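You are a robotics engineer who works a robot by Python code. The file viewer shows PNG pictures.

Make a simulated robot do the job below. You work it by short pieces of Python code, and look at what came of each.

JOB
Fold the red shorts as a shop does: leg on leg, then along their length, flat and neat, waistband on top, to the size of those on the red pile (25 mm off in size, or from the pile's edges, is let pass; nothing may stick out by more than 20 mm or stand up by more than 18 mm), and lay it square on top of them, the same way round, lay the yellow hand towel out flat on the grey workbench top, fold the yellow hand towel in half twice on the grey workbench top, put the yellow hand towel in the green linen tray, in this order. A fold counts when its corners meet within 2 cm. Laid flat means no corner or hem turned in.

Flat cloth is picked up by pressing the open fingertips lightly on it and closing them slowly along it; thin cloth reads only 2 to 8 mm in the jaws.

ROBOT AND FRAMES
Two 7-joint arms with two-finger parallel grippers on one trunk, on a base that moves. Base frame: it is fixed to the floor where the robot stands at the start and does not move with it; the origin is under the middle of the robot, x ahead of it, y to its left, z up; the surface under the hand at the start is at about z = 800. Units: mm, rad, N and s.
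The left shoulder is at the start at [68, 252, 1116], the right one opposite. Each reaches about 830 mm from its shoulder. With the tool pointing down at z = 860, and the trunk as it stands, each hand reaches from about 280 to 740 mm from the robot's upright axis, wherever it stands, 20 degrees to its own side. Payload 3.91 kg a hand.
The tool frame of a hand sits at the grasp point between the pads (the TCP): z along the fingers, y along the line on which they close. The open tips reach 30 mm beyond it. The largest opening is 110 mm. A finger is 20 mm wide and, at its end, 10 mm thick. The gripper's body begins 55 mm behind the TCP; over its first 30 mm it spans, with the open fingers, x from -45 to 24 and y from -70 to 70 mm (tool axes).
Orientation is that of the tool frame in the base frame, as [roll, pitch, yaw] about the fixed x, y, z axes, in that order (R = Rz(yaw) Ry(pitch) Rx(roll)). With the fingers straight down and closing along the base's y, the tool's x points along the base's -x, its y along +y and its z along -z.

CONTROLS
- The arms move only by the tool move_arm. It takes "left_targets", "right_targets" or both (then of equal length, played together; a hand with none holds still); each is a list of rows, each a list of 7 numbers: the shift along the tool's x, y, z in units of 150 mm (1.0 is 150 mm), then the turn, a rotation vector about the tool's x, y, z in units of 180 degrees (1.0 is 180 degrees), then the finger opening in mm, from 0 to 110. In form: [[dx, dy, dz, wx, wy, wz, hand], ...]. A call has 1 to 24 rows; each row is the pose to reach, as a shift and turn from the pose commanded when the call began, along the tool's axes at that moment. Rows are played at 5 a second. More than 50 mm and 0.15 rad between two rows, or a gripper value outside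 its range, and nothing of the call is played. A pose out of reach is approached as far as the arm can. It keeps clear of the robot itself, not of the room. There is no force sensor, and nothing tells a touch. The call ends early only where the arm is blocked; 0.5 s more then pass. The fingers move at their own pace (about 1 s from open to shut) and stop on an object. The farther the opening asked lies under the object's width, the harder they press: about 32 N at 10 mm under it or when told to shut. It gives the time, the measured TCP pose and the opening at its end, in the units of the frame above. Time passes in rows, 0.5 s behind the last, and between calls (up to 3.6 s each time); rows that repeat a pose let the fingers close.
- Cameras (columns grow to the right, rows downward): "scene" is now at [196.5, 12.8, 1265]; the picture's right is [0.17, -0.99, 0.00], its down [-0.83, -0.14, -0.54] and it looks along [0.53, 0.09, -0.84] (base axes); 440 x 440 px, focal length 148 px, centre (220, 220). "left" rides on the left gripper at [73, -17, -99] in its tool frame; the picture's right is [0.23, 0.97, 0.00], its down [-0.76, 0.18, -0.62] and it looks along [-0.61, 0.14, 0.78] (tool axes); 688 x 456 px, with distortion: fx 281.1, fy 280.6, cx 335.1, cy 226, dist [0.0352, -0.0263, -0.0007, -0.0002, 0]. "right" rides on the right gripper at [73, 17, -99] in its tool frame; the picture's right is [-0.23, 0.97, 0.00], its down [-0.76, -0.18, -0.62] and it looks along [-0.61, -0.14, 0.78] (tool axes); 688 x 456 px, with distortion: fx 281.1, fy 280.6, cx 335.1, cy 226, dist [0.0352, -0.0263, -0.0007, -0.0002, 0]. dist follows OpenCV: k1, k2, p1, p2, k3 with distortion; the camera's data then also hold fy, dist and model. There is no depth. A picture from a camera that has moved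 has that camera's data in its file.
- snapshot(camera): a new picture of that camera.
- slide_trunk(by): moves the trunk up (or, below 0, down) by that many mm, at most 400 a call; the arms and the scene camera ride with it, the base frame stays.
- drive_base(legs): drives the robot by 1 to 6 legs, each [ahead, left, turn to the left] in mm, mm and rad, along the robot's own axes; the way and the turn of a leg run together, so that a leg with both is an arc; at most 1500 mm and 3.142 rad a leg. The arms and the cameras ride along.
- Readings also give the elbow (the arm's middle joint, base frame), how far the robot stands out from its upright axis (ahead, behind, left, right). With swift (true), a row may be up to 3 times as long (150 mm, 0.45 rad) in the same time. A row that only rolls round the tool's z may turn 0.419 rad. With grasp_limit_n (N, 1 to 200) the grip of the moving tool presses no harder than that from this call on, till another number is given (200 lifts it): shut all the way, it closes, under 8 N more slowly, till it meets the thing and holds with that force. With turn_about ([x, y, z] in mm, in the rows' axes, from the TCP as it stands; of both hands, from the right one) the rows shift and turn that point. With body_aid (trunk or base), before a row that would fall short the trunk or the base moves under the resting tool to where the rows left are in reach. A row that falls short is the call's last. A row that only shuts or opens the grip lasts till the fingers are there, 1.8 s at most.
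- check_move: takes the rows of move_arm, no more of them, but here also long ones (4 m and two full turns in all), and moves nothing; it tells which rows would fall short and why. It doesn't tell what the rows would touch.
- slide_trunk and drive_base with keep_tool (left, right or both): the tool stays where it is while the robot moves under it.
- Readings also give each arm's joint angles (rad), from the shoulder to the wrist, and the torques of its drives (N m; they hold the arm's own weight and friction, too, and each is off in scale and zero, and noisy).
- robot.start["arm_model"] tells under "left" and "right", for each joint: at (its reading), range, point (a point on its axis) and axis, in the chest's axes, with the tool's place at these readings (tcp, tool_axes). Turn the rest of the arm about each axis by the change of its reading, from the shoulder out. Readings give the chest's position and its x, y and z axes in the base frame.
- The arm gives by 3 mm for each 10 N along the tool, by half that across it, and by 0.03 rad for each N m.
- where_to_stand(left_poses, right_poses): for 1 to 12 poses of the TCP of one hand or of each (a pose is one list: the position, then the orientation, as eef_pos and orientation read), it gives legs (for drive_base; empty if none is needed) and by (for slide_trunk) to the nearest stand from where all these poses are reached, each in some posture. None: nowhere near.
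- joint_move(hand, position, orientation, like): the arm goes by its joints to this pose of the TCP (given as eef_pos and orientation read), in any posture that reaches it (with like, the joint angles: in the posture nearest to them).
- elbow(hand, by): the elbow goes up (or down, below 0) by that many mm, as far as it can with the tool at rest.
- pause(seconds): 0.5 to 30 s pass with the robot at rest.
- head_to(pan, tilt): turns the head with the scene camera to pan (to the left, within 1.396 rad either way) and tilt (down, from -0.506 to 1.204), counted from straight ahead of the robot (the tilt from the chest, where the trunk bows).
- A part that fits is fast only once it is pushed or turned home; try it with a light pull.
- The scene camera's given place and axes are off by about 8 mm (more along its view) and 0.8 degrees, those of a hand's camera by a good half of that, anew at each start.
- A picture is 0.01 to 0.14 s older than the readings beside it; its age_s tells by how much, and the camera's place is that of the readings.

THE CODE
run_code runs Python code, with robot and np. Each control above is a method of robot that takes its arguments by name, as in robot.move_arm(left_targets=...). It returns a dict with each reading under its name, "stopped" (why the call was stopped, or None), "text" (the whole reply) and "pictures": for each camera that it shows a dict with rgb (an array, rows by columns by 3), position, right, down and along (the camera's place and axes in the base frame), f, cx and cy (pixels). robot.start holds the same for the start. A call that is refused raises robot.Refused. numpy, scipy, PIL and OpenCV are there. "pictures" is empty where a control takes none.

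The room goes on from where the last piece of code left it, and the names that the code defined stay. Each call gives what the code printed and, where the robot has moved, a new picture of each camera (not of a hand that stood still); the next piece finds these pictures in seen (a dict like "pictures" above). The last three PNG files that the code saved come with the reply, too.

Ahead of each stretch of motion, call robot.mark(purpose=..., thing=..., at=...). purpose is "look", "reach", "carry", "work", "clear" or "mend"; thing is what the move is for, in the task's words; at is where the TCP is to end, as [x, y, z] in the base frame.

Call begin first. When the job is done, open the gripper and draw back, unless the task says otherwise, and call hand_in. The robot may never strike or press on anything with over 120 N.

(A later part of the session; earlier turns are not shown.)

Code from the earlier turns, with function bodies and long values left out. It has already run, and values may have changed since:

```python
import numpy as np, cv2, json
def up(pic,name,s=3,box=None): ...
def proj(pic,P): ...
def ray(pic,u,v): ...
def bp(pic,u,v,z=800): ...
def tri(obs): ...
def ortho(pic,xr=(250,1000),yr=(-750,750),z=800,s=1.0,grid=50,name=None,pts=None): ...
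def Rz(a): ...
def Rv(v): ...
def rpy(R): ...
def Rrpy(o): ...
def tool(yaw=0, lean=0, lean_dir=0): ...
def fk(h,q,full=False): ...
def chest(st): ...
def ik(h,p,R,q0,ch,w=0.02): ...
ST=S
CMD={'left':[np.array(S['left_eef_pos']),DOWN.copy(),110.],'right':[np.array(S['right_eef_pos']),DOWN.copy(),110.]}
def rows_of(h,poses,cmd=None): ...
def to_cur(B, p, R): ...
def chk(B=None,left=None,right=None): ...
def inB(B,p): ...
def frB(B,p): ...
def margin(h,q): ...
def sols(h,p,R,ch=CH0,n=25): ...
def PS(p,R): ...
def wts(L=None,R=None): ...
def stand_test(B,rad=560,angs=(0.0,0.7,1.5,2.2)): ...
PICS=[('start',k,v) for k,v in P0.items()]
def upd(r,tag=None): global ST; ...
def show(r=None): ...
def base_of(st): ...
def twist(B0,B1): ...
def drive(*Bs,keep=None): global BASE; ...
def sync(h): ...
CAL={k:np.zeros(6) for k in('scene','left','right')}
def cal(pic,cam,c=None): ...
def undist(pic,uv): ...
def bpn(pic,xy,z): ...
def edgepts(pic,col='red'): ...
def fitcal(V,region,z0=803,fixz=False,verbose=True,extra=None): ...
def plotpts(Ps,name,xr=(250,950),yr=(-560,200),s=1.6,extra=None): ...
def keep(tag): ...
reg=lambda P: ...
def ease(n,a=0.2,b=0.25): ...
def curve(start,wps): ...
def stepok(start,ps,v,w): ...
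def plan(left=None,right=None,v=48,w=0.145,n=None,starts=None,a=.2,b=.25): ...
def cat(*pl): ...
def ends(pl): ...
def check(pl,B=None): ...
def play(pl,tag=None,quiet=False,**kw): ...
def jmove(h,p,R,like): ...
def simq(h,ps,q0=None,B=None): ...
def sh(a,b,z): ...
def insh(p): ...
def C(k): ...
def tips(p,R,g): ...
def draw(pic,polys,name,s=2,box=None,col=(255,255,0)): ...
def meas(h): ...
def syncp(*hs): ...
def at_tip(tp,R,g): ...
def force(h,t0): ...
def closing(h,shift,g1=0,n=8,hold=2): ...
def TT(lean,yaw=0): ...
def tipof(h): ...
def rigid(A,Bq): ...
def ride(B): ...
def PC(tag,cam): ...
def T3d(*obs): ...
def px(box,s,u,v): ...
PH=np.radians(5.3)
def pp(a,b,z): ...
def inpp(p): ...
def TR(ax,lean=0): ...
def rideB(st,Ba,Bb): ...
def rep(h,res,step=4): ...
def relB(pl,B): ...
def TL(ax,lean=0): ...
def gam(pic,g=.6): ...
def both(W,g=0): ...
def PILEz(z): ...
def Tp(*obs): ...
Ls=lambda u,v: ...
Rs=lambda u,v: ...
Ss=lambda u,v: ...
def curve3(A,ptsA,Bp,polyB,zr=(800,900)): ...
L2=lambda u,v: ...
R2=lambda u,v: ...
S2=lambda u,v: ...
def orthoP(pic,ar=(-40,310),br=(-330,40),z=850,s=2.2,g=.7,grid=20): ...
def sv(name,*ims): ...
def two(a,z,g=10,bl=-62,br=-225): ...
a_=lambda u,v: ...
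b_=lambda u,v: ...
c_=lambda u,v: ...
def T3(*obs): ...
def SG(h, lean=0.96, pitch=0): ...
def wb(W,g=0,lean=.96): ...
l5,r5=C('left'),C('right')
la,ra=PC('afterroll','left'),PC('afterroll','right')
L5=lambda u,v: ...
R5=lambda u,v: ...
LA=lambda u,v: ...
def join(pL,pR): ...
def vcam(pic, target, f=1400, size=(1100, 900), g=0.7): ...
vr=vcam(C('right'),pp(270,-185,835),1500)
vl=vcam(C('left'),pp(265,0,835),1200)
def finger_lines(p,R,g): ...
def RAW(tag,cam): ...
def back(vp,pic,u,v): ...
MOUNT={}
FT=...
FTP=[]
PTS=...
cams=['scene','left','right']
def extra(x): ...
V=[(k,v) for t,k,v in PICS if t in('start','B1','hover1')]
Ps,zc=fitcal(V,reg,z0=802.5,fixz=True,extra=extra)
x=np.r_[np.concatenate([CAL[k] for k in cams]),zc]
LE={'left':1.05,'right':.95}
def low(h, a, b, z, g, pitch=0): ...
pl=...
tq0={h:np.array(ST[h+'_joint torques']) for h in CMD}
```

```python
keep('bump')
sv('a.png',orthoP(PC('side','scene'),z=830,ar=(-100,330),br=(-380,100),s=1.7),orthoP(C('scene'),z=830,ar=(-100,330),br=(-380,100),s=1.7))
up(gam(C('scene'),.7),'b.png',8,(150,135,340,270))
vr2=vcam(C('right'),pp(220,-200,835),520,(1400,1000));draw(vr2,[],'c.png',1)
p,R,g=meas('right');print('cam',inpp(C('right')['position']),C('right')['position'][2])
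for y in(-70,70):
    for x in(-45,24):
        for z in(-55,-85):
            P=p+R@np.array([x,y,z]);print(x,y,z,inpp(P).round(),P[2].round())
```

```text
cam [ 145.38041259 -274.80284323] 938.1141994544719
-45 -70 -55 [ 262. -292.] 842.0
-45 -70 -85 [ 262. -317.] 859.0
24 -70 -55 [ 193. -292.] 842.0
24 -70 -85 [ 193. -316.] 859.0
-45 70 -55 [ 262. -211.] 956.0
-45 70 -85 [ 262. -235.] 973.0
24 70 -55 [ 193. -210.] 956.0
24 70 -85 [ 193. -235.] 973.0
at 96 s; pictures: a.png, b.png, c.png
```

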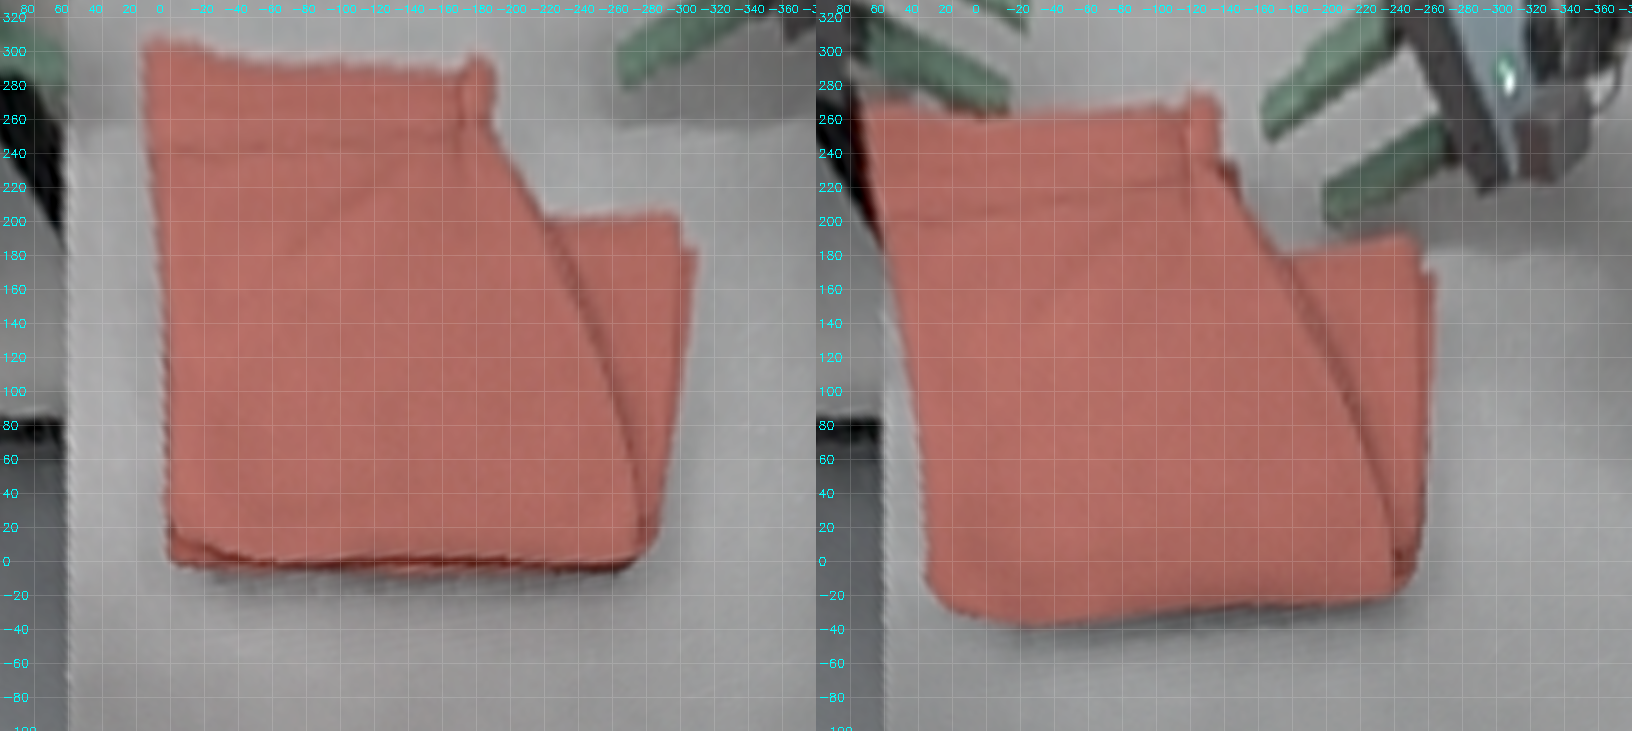

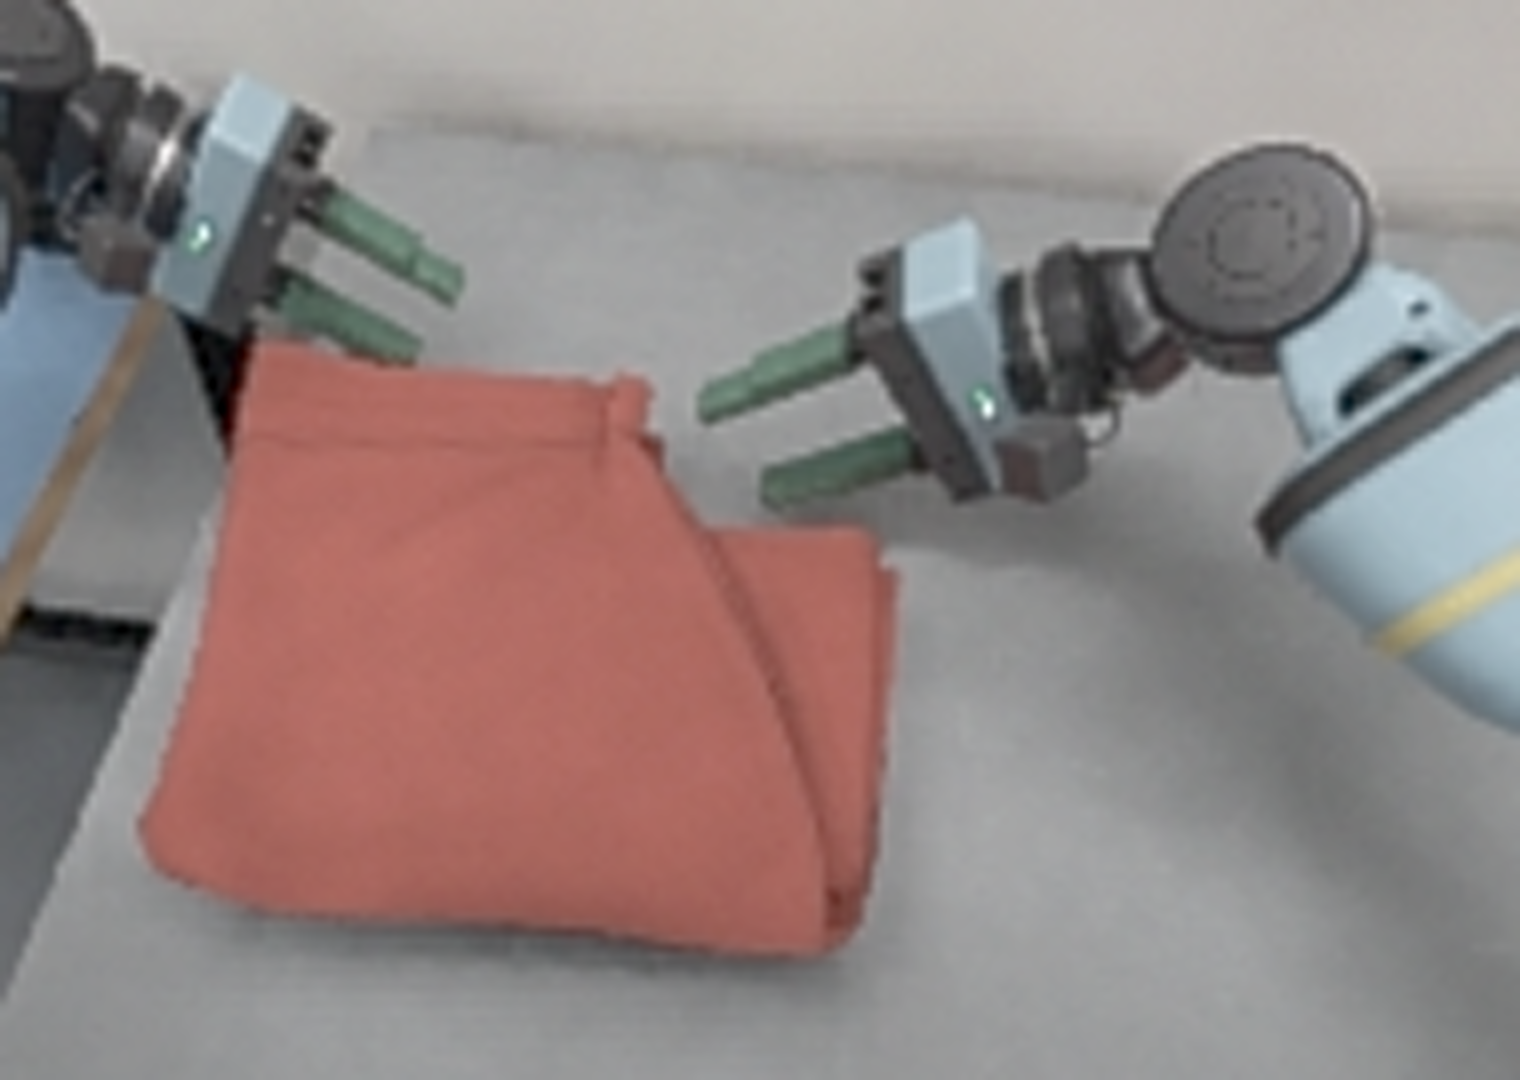

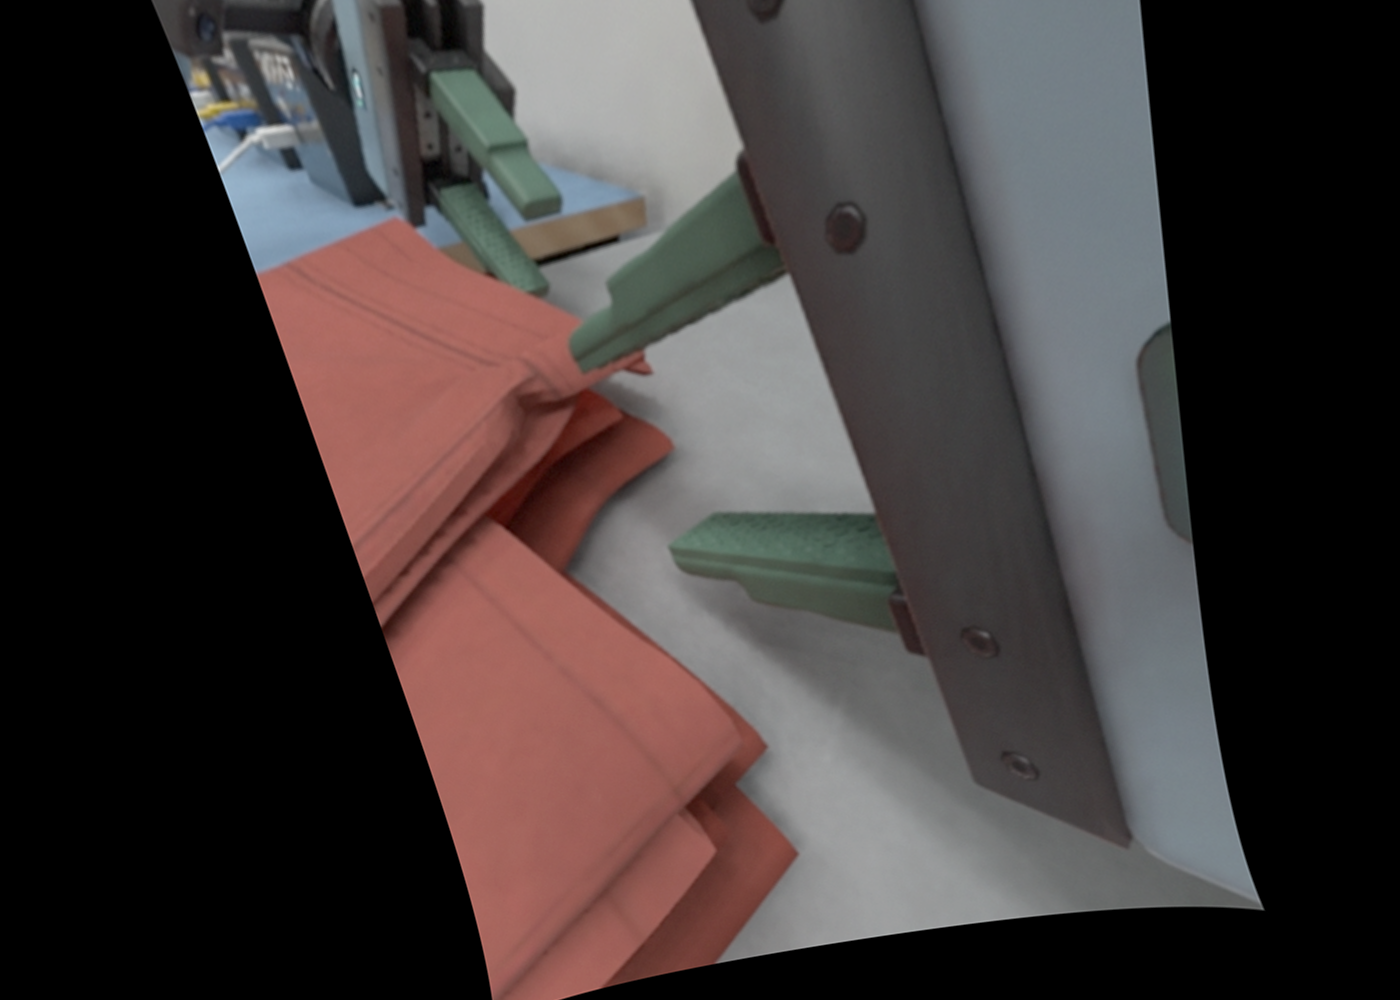

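```python
ref=np.array([[275.3,-194.1,806.2],[202.3,-289.6,804.0],[*inpp(bp(PC('B5','right'),*R5(582,160),803)),803]])
print(ref)
now=np.array([inpp(bp(vr2,u,v,z)) for (u,v),z in zip([(673,447),(767,747),(797,853)],ref[:,2])]);print(now)
def fit2(A,Bq):
    A=np.array(A)[:,:2];Bq=np.array(Bq)[:,:2];a=A-A.mean(0);b=Bq-Bq.mean(0)
    th=np.arctan2((a[:,0]*b[:,1]-a[:,1]*b[:,0]).sum(),(a*b).sum());R=Rz(th)[:2,:2];t=Bq.mean(0)-R@A.mean(0)
    return th,R,t,(A@R.T+t-Bq).round(1)
th,R2_,t2,res=fit2(ref,now);print(np.degrees(th),res)
c0=np.array([135,-150.]);print('centre moved',R2_@c0+t2-c0)
f=np.array([217,-199.]);print('finger on pile was at',R2_.T@(f-t2))
for i in range(len(pl['right'])):
    p,R,g=pl['right'][i];P=p+R@np.array([0,-g/2,30]);print(inpp(P).round(),P[2].round(1))
```

```text
[[ 275.3        -194.1         806.2       ]
 [ 202.3        -289.6         804.        ]
 [ 189.08676775 -307.73944399  803.        ]]
[[ 254.82394776 -149.58541453]
 [ 192.1805688  -251.45110365]
 [ 179.90950851 -270.32367974]]
5.512773164117702 [[ 0.3  0.3]
 [-0.6  0.1]
 [ 0.3 -0.4]]
centre moved [-23.78789276  31.12012925]
finger on pile was at [ 232.60165014 -239.91235319]
[ 285. -260.] 835.5
[ 274. -258.] 834.4
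[ 260. -255.] 833.0
[ 249. -251.] 831.7
[ 239. -246.] 830.3
[ 230. -240.] 829.0
[ 223. -231.] 826.8
[ 218. -219.] 825.1
[ 217. -207.] 825.1
[ 217. -199.] 825.6
[ 217. -196.] 826.0
at 96 s; pictures: none, as the robot has not moved
```

```python
back_r=[low('right',a,b,825.6,50) for a,b in[(217,-196),(217,-196),(217,-196),(217,-200),(217,-207),(217.5,-214),(219,-221),(222,-229),(226,-235),(230,-239),(232,-240.5),(232,-240.5)]]
back_r+=[low('right',232,-240.5,z,50) for z in(832,842)]
lp=plan(left=[low('left',288,-10,860,44),low('left',284,40,862,44)],v=22,n=6)
pl=join(lp,{'right':back_r});check(pl)
robot.mark(purpose='mend',thing='red pile',at=list(map(float,back_r[-3][0])))
play(pl);
```

```text
rows 14 | every row is in reach
stopped: None t 99.0
left [658.3 566.8 895.9] err [-0.4 -0.3 -0.1] [ 0.002  0.006 -0.003] gap 44.0 q [ 1.65  0.49 -0.87  0.66  2.01 -1.53  0.02] el [338.0, 692.8, 1011.7]
right [634.7 256.3 879.8] err [-0.4 -1.8  0. ] [-0.001  0.004 -0.003] gap 50.6 q [ 1.47  0.43 -0.88  1.23  1.74 -1.23  0.48] el [392.0, -61.2, 957.8]
base [2.16830e+01 2.73665e+02 9.10000e-02] [21.3, 274.8, 0.089] chest [70.9, 278.1, 1126.2]
at 99 s; pictures: scene, right, left
```

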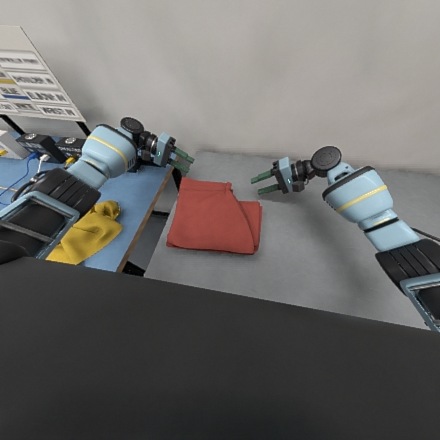

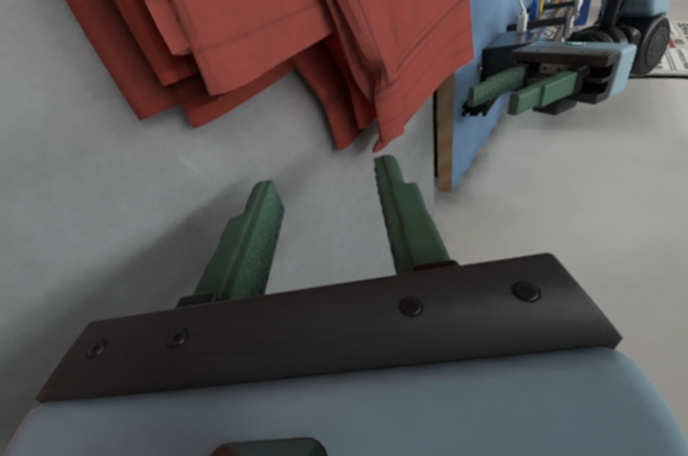

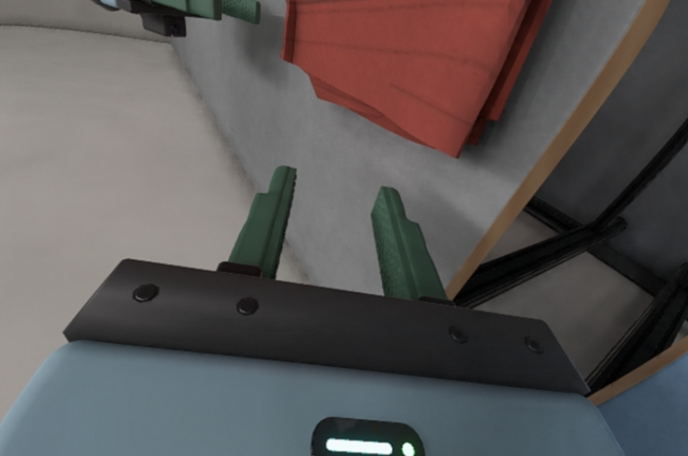

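```python
keep('bump2')
sv('a.png',orthoP(PC('bump','scene'),z=830,ar=(-100,330),br=(-380,100),s=1.7),orthoP(C('scene'),z=830,ar=(-100,330),br=(-380,100),s=1.7))
vr3=vcam(C('right'),pp(215,-195,820),700,(1300,900));draw(vr3,[],'b.png',1)
vl3=vcam(C('left'),pp(235,30,830),700,(1300,900));draw(vl3,[],'c.png',1)
```

```text
at 99 s; pictures: a.png, b.png, c.png
```

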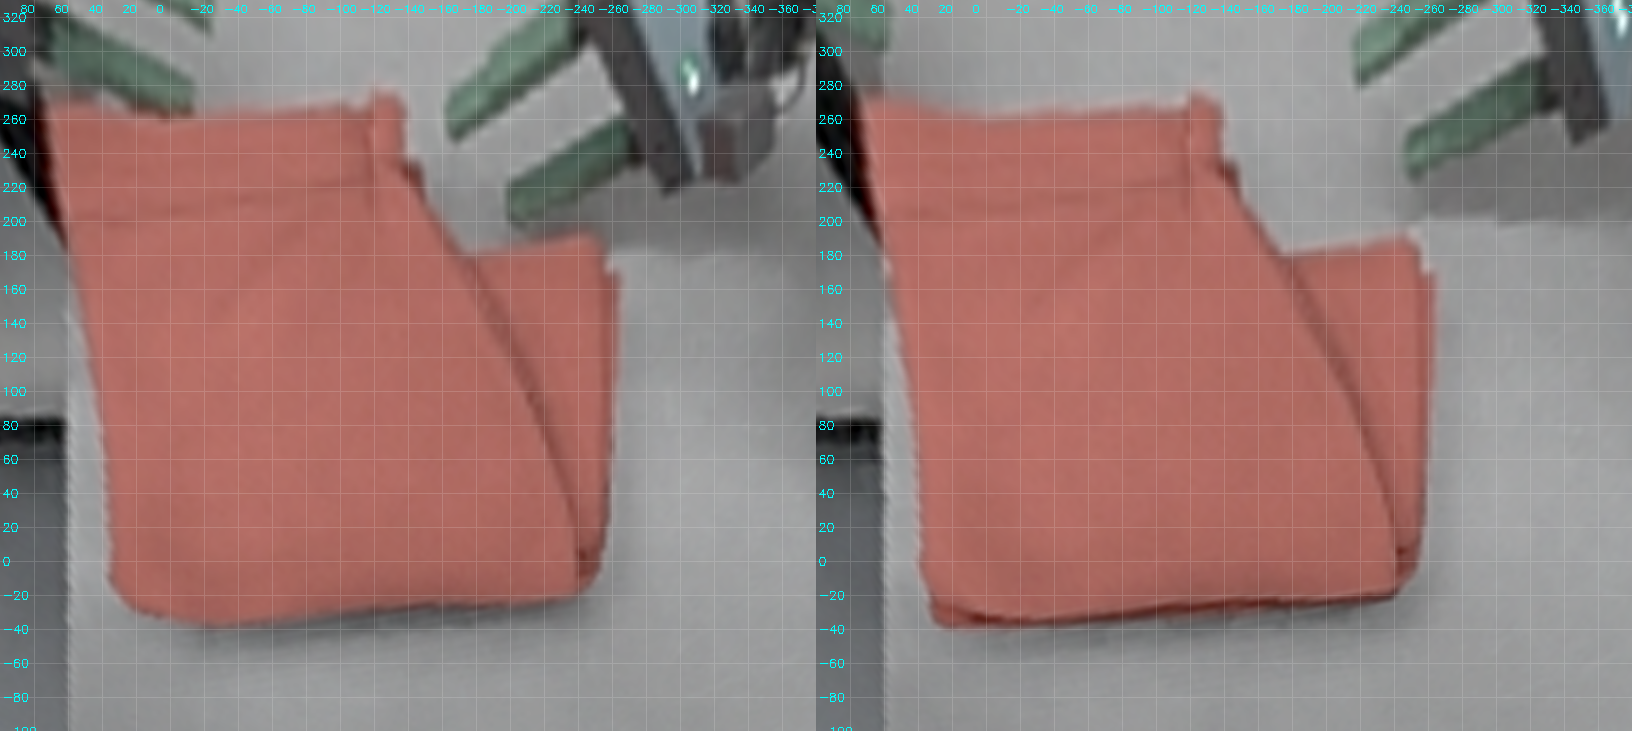

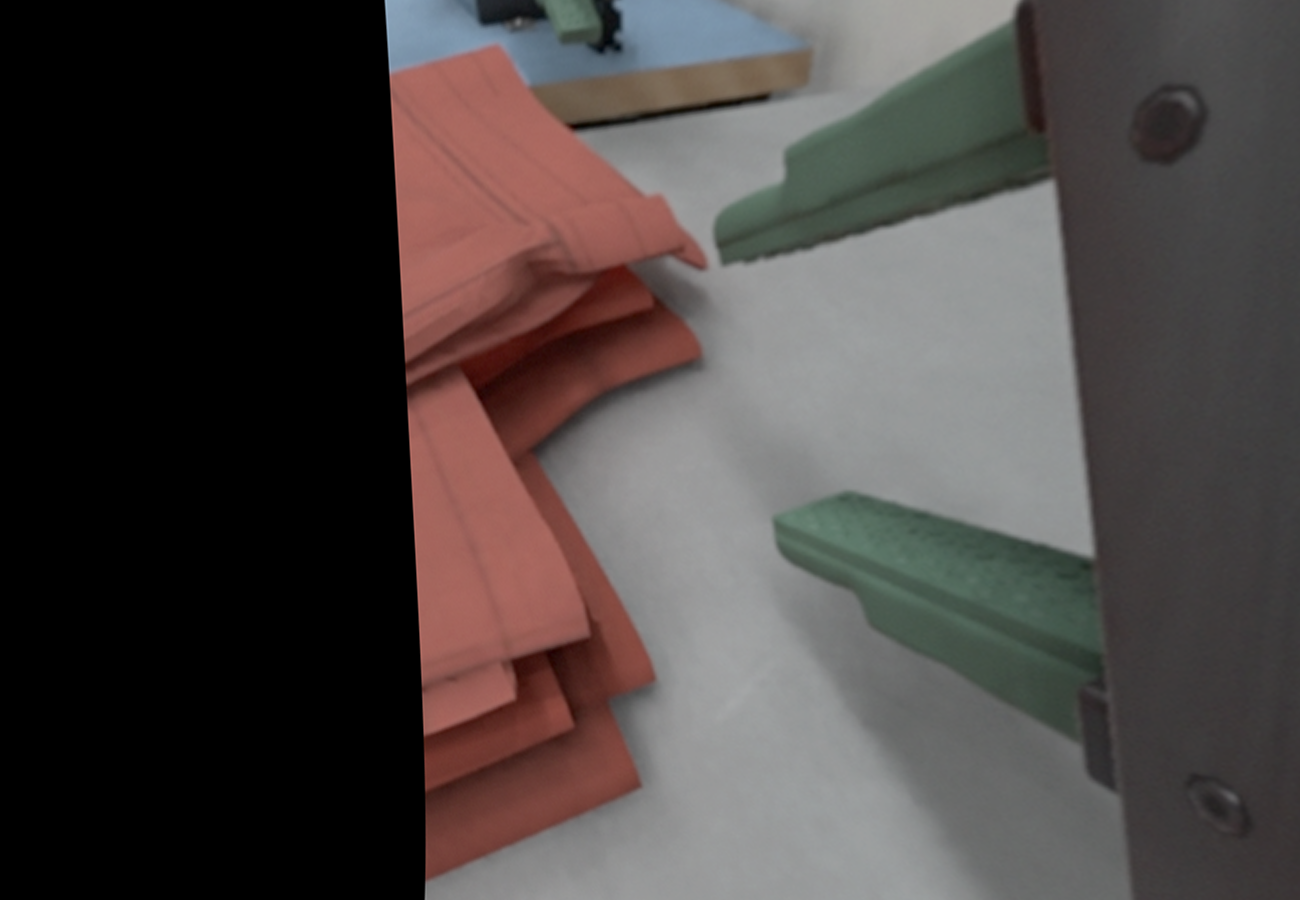

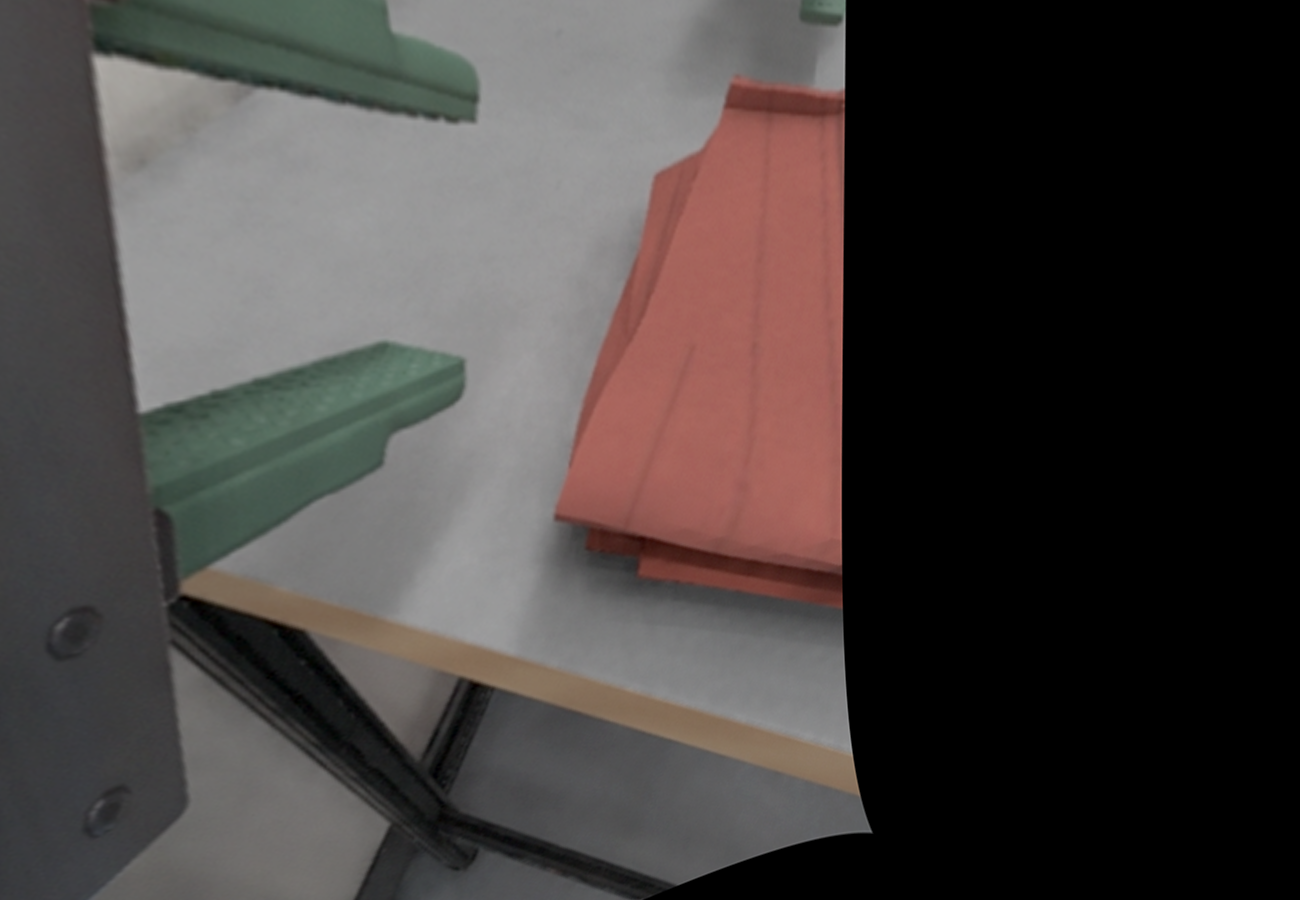

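```python
syncp()
RP=tool(PH+.07,.6,PH+.07+np.pi/2)
def push(a,b): return at_tip(pp(a,b+7,814),RP,0)
p1=plan(left=[at_tip(pp(170,75,885),SG('left',.8),10),at_tip(pp(50,62,845),RP,0),push(47,42)],v=40,b=.4)
p2=plan(left=[push(49,33),push(86,7)],v=8,starts=ends(p1),a=.05)
p3=plan(left=[at_tip(pp(84,35,835),RP,0),at_tip(pp(170,60,870),SG('left',.85),30),low('left',281,40,842,44)],v=45,starts=ends(p2))
pr=plan(right=[at_tip(pp(218,-180,895),tool(PH,.12,PH-np.pi/2),58)],v=30)
pl=join(cat(p1,p2),pr);check(pl);check(join(cat(p1,p2,p3),pr))
res=simq('left',cat(p1,p2,p3)['left']);rep('left',res)
ch=chest(ST);print([(ch[1]@fk('left',q,True)[2][3]+ch[0]).round().tolist() for q,e in res[::4]])
```

```text
rows 21 | every row is in reach
rows 29 | every row is in reach
left maxerr 0.0 minmargin [1.35 0.88 1.55 0.45 0.85 0.49 2.18] maxstep 0.26 end [ 1.62  0.48 -0.86  0.64  2.01 -1.52 -0.02]
[[326.0, 708.0, 1006.0], [223.0, 806.0, 1010.0], [147.0, 844.0, 1033.0], [156.0, 836.0, 1016.0], [177.0, 825.0, 1003.0], [196.0, 813.0, 995.0], [228.0, 796.0, 996.0], [336.0, 690.0, 1002.0]]
at 99 s; pictures: scene
```

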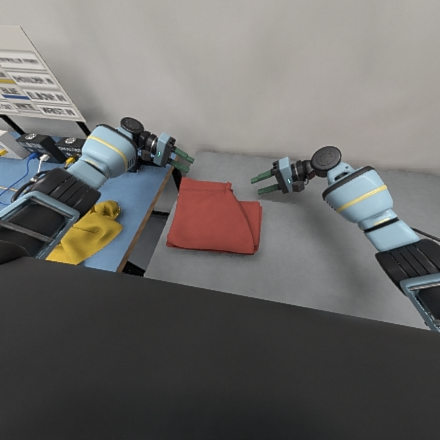

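```python
import inspect
from PIL import Image
S={}
for c in ['scene','left','right']:
    r=robot.snapshot(camera=c)
    S[c]=r['pictures'][c]
    im=Image.fromarray(S[c]['rgb'])
    s=2 if c=='scene' else 1.5
    im.resize((int(im.width*s),int(im.height*s)),Image.LANCZOS).save(f'now_{c}.png')
print(r['text'])
```

```text
taken
at 99 s; pictures: now_scene.png, now_left.png, now_right.png
```

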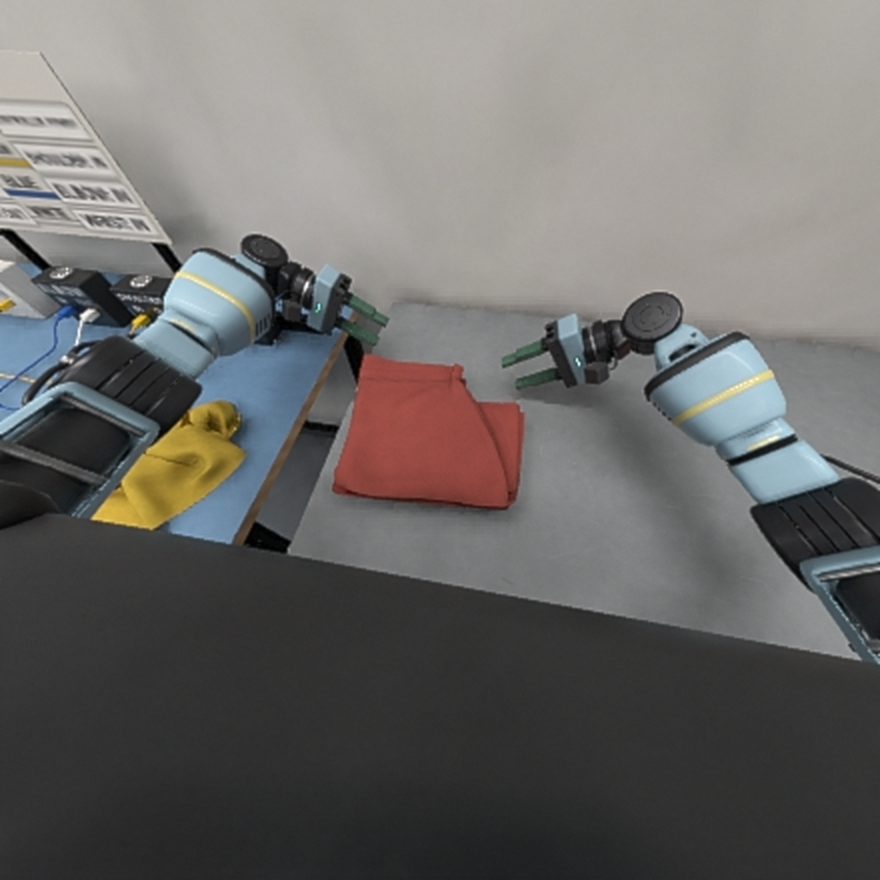

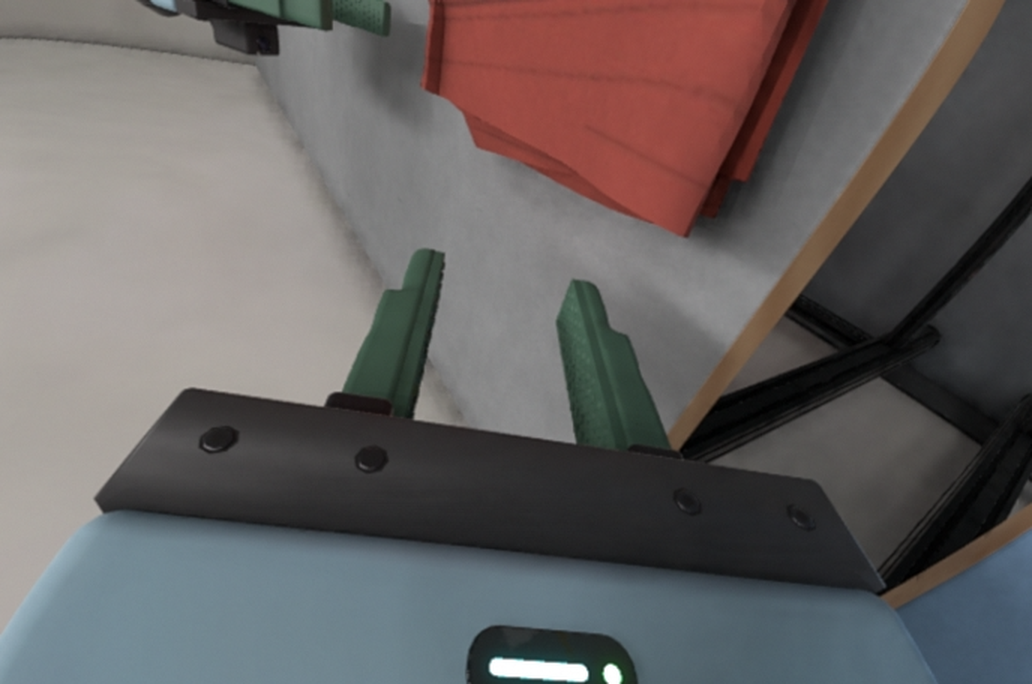

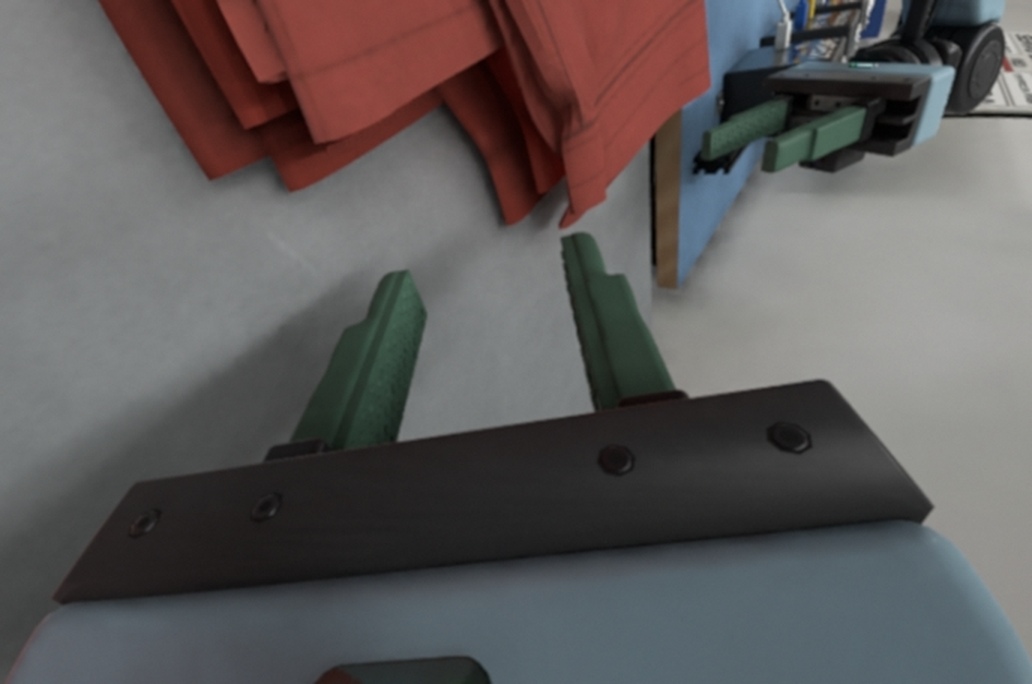

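```python
np.set_printoptions(precision=1,suppress=True,linewidth=170)
print(type(p1), p1.keys() if hasattr(p1,'keys') else len(p1))
def show(pl):
    for h in pl:
        print(h)
        for p,R,g in pl[h]:
            print('  tcp',inpp(p),' tip',inpp(p+30*R[:,2]),'g %.0f'%g,' z',np.round(R[:,2]*100),' y',np.round(R[:,1]*100))
try:
    show(pl); show(p3)
except Exception as e:
    print(e); print(pl)
import dis
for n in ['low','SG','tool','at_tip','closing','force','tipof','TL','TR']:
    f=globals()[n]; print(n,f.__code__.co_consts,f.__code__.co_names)
```

```text
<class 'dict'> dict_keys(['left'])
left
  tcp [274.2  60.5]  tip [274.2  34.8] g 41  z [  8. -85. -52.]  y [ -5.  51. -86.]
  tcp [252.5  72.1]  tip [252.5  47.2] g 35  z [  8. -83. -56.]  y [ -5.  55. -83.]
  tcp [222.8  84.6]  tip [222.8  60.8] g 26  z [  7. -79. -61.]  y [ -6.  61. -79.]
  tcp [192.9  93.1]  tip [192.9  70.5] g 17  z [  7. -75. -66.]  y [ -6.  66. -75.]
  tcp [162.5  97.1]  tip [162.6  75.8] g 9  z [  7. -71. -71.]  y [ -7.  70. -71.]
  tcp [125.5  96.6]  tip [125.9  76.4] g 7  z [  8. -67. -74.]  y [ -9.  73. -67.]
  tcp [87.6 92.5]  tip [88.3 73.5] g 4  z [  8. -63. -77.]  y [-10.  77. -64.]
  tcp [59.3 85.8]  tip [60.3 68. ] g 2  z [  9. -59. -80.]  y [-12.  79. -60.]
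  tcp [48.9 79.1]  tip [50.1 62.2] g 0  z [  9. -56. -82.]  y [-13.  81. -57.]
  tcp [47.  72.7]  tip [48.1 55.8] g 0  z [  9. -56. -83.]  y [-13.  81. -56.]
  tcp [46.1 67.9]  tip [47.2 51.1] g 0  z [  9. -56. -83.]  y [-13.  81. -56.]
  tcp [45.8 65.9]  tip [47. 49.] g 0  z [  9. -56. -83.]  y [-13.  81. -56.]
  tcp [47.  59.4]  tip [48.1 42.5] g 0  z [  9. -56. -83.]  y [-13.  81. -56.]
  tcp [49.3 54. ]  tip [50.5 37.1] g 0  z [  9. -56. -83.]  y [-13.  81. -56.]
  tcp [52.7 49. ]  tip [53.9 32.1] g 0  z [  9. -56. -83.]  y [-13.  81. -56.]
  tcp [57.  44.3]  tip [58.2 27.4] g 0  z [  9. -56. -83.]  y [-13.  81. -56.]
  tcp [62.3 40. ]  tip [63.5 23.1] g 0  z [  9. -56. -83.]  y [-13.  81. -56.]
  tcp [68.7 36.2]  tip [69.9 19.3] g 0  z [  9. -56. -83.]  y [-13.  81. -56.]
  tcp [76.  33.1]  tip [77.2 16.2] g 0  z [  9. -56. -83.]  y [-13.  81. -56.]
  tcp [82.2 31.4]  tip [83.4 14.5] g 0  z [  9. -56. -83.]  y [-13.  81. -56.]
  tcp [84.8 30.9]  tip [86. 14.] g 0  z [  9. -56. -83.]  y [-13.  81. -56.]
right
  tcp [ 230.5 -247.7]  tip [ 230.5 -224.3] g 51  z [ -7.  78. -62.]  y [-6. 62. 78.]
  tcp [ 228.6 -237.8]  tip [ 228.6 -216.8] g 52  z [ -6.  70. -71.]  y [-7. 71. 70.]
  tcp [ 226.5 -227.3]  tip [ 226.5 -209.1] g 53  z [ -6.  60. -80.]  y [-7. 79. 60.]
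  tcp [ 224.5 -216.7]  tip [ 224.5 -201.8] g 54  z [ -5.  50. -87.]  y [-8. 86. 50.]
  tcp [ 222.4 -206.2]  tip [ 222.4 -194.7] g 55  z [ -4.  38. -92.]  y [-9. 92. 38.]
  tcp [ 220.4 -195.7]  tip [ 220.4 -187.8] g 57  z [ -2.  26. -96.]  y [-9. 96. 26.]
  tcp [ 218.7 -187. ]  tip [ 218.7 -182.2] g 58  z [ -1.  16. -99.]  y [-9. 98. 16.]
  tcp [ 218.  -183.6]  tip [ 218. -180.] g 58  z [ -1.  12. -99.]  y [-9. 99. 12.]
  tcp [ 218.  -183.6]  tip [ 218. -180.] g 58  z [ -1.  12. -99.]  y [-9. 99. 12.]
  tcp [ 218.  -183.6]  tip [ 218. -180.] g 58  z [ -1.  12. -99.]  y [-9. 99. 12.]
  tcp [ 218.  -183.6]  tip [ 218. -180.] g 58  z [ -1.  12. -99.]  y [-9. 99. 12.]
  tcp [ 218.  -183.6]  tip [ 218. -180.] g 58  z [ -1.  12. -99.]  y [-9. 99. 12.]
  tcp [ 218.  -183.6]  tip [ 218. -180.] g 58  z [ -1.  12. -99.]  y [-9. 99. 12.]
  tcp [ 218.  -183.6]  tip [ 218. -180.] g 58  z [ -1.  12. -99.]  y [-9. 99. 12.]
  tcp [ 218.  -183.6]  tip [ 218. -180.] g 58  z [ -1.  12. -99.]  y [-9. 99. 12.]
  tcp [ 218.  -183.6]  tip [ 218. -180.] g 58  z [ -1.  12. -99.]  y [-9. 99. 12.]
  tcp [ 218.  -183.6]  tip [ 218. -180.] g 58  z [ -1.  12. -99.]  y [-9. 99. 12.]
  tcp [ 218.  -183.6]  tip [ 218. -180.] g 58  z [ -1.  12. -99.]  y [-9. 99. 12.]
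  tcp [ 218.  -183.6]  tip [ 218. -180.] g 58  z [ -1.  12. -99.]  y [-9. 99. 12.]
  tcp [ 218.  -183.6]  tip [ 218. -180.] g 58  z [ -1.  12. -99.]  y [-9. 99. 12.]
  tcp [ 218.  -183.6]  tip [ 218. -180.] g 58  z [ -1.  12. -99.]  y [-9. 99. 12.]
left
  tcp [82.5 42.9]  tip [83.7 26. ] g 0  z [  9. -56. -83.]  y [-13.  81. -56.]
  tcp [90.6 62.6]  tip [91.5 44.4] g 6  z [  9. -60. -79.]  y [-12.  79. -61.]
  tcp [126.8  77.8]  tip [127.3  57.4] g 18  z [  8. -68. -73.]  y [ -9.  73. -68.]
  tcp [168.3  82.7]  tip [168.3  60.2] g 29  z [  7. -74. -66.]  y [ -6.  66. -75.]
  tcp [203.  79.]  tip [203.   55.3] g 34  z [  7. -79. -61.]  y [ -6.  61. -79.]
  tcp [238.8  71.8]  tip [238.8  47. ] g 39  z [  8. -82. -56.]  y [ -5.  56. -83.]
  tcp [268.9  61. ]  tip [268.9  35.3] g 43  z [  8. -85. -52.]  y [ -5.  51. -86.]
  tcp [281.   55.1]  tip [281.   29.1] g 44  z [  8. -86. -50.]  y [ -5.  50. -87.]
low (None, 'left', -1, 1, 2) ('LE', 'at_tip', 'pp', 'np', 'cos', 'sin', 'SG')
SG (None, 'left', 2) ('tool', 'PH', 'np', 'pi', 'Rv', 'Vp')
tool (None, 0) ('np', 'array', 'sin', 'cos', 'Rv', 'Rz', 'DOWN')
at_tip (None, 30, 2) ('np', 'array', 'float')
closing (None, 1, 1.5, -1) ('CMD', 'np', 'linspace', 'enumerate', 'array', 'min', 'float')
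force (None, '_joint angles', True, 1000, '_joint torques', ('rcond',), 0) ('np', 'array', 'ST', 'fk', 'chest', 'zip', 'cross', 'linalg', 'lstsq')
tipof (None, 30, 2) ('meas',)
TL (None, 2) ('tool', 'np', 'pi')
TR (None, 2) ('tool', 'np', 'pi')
at 99 s; pictures: none, as the robot has not moved
```

```python
robot.mark(purpose='mend',thing='red pile',at=[float(x) for x in pl['left'][-1][0]])
r=play(pl)
keep('push0') if False else None
print(inpp(tipof('left')),tipof('left'))
```

```text
stopped
Traceback (most recent call last):
  File "code84", line 3, in <module>
    r=play(pl)
  File "code14", line 40, in play
    if not quiet: show(r)
                  ~~~~^^^
  File "code83", line 7, in show
    for p,R,g in pl[h]:
                 ~~^^^
TypeError: 'NoneType' object is not iterable
at 104 s; pictures: scene, right, left
```

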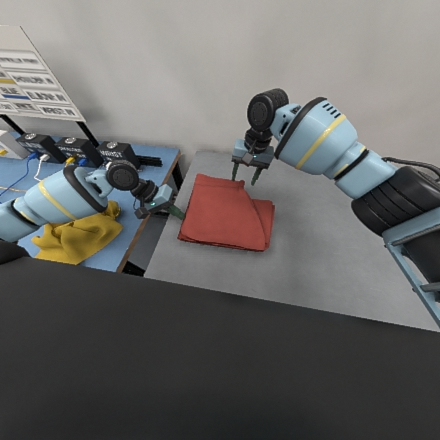

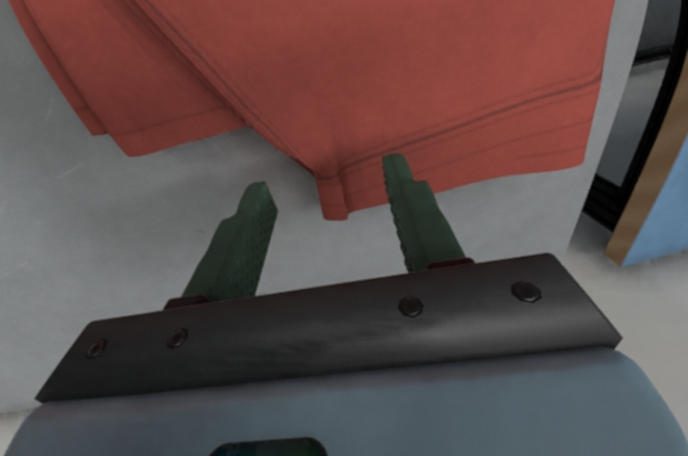

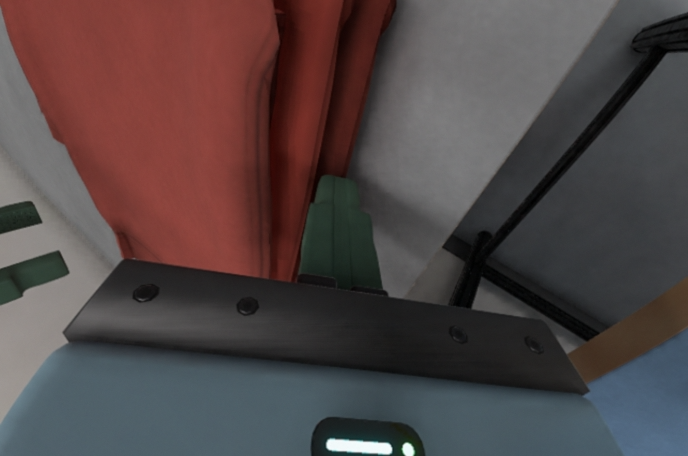

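```python
showpl=show
import types
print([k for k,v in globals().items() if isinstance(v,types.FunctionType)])
dis.dis(play)
```

```text
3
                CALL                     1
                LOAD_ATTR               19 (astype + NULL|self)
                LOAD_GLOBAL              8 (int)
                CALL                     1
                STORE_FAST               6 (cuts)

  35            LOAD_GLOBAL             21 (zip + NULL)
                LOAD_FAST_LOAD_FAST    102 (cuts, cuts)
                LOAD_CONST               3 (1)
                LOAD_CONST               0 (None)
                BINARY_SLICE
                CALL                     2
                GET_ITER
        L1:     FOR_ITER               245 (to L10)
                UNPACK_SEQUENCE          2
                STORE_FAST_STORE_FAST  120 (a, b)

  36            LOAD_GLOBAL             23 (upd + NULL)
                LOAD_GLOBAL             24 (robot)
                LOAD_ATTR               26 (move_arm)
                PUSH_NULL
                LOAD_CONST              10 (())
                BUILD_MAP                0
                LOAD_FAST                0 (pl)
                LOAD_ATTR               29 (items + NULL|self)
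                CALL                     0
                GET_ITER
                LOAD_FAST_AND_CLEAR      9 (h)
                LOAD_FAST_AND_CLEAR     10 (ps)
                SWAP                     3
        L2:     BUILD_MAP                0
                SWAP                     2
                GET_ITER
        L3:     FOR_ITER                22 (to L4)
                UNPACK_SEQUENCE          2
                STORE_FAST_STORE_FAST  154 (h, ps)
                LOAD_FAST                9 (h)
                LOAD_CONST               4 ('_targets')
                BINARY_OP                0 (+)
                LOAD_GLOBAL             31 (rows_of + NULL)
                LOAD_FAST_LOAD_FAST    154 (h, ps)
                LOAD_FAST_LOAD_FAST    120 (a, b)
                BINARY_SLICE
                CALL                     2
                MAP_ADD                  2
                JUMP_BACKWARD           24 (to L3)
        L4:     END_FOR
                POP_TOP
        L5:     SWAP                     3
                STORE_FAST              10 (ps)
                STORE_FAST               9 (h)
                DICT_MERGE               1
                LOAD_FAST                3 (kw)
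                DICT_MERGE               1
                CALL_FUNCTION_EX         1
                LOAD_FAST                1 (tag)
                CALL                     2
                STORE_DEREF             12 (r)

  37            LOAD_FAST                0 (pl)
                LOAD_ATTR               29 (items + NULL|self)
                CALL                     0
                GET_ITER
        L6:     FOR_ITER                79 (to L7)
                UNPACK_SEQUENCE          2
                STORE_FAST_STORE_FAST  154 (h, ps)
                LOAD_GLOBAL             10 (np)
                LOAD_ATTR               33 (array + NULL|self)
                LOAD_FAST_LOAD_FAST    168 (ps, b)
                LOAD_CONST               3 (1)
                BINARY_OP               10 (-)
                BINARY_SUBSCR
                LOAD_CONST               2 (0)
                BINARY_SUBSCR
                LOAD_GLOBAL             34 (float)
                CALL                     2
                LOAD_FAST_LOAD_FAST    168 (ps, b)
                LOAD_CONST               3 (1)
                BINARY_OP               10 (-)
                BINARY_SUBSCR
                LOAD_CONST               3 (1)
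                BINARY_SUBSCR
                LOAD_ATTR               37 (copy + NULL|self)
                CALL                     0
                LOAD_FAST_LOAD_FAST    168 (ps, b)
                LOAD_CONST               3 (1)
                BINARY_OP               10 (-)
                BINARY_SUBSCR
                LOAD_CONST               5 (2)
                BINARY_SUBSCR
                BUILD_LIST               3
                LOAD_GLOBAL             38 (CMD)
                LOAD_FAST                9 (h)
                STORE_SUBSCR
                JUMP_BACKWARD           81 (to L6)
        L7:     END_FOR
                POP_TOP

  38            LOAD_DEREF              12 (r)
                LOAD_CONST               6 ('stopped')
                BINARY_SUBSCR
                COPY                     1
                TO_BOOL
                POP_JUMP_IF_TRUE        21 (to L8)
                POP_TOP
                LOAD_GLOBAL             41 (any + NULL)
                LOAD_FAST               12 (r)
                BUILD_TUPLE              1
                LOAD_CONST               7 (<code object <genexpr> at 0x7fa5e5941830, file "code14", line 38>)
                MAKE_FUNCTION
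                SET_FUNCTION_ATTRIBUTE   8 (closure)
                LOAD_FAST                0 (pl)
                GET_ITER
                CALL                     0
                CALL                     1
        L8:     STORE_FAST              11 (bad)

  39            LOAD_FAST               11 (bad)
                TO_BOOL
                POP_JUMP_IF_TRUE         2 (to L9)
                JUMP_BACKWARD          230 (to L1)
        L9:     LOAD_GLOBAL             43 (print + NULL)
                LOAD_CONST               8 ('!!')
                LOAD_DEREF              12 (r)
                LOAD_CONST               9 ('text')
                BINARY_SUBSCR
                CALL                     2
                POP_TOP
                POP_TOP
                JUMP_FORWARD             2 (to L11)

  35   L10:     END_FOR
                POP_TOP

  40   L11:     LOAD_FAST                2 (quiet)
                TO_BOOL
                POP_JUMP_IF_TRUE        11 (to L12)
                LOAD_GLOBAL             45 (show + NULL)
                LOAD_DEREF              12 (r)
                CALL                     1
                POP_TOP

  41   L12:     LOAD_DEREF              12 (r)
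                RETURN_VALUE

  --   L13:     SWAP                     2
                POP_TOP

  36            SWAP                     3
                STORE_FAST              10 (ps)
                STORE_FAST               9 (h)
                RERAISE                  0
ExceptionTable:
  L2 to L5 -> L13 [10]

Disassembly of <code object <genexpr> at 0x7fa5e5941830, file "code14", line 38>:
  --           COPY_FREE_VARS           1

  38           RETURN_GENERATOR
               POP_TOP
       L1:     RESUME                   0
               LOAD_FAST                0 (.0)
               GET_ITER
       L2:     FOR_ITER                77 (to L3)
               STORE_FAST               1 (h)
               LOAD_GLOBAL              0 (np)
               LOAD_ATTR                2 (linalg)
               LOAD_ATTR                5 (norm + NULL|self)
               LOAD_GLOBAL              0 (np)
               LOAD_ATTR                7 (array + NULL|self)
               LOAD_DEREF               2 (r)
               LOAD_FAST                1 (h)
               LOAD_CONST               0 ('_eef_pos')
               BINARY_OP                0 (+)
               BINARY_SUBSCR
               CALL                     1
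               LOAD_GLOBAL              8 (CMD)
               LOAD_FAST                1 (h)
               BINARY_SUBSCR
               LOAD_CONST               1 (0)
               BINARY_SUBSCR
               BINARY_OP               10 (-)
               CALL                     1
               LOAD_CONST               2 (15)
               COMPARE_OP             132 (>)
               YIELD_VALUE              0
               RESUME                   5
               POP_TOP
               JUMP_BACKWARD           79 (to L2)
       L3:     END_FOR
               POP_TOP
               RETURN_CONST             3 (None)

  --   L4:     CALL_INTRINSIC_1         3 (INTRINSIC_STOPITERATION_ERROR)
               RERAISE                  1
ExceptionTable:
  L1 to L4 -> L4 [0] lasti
at 104 s; pictures: none, as the robot has not moved
```

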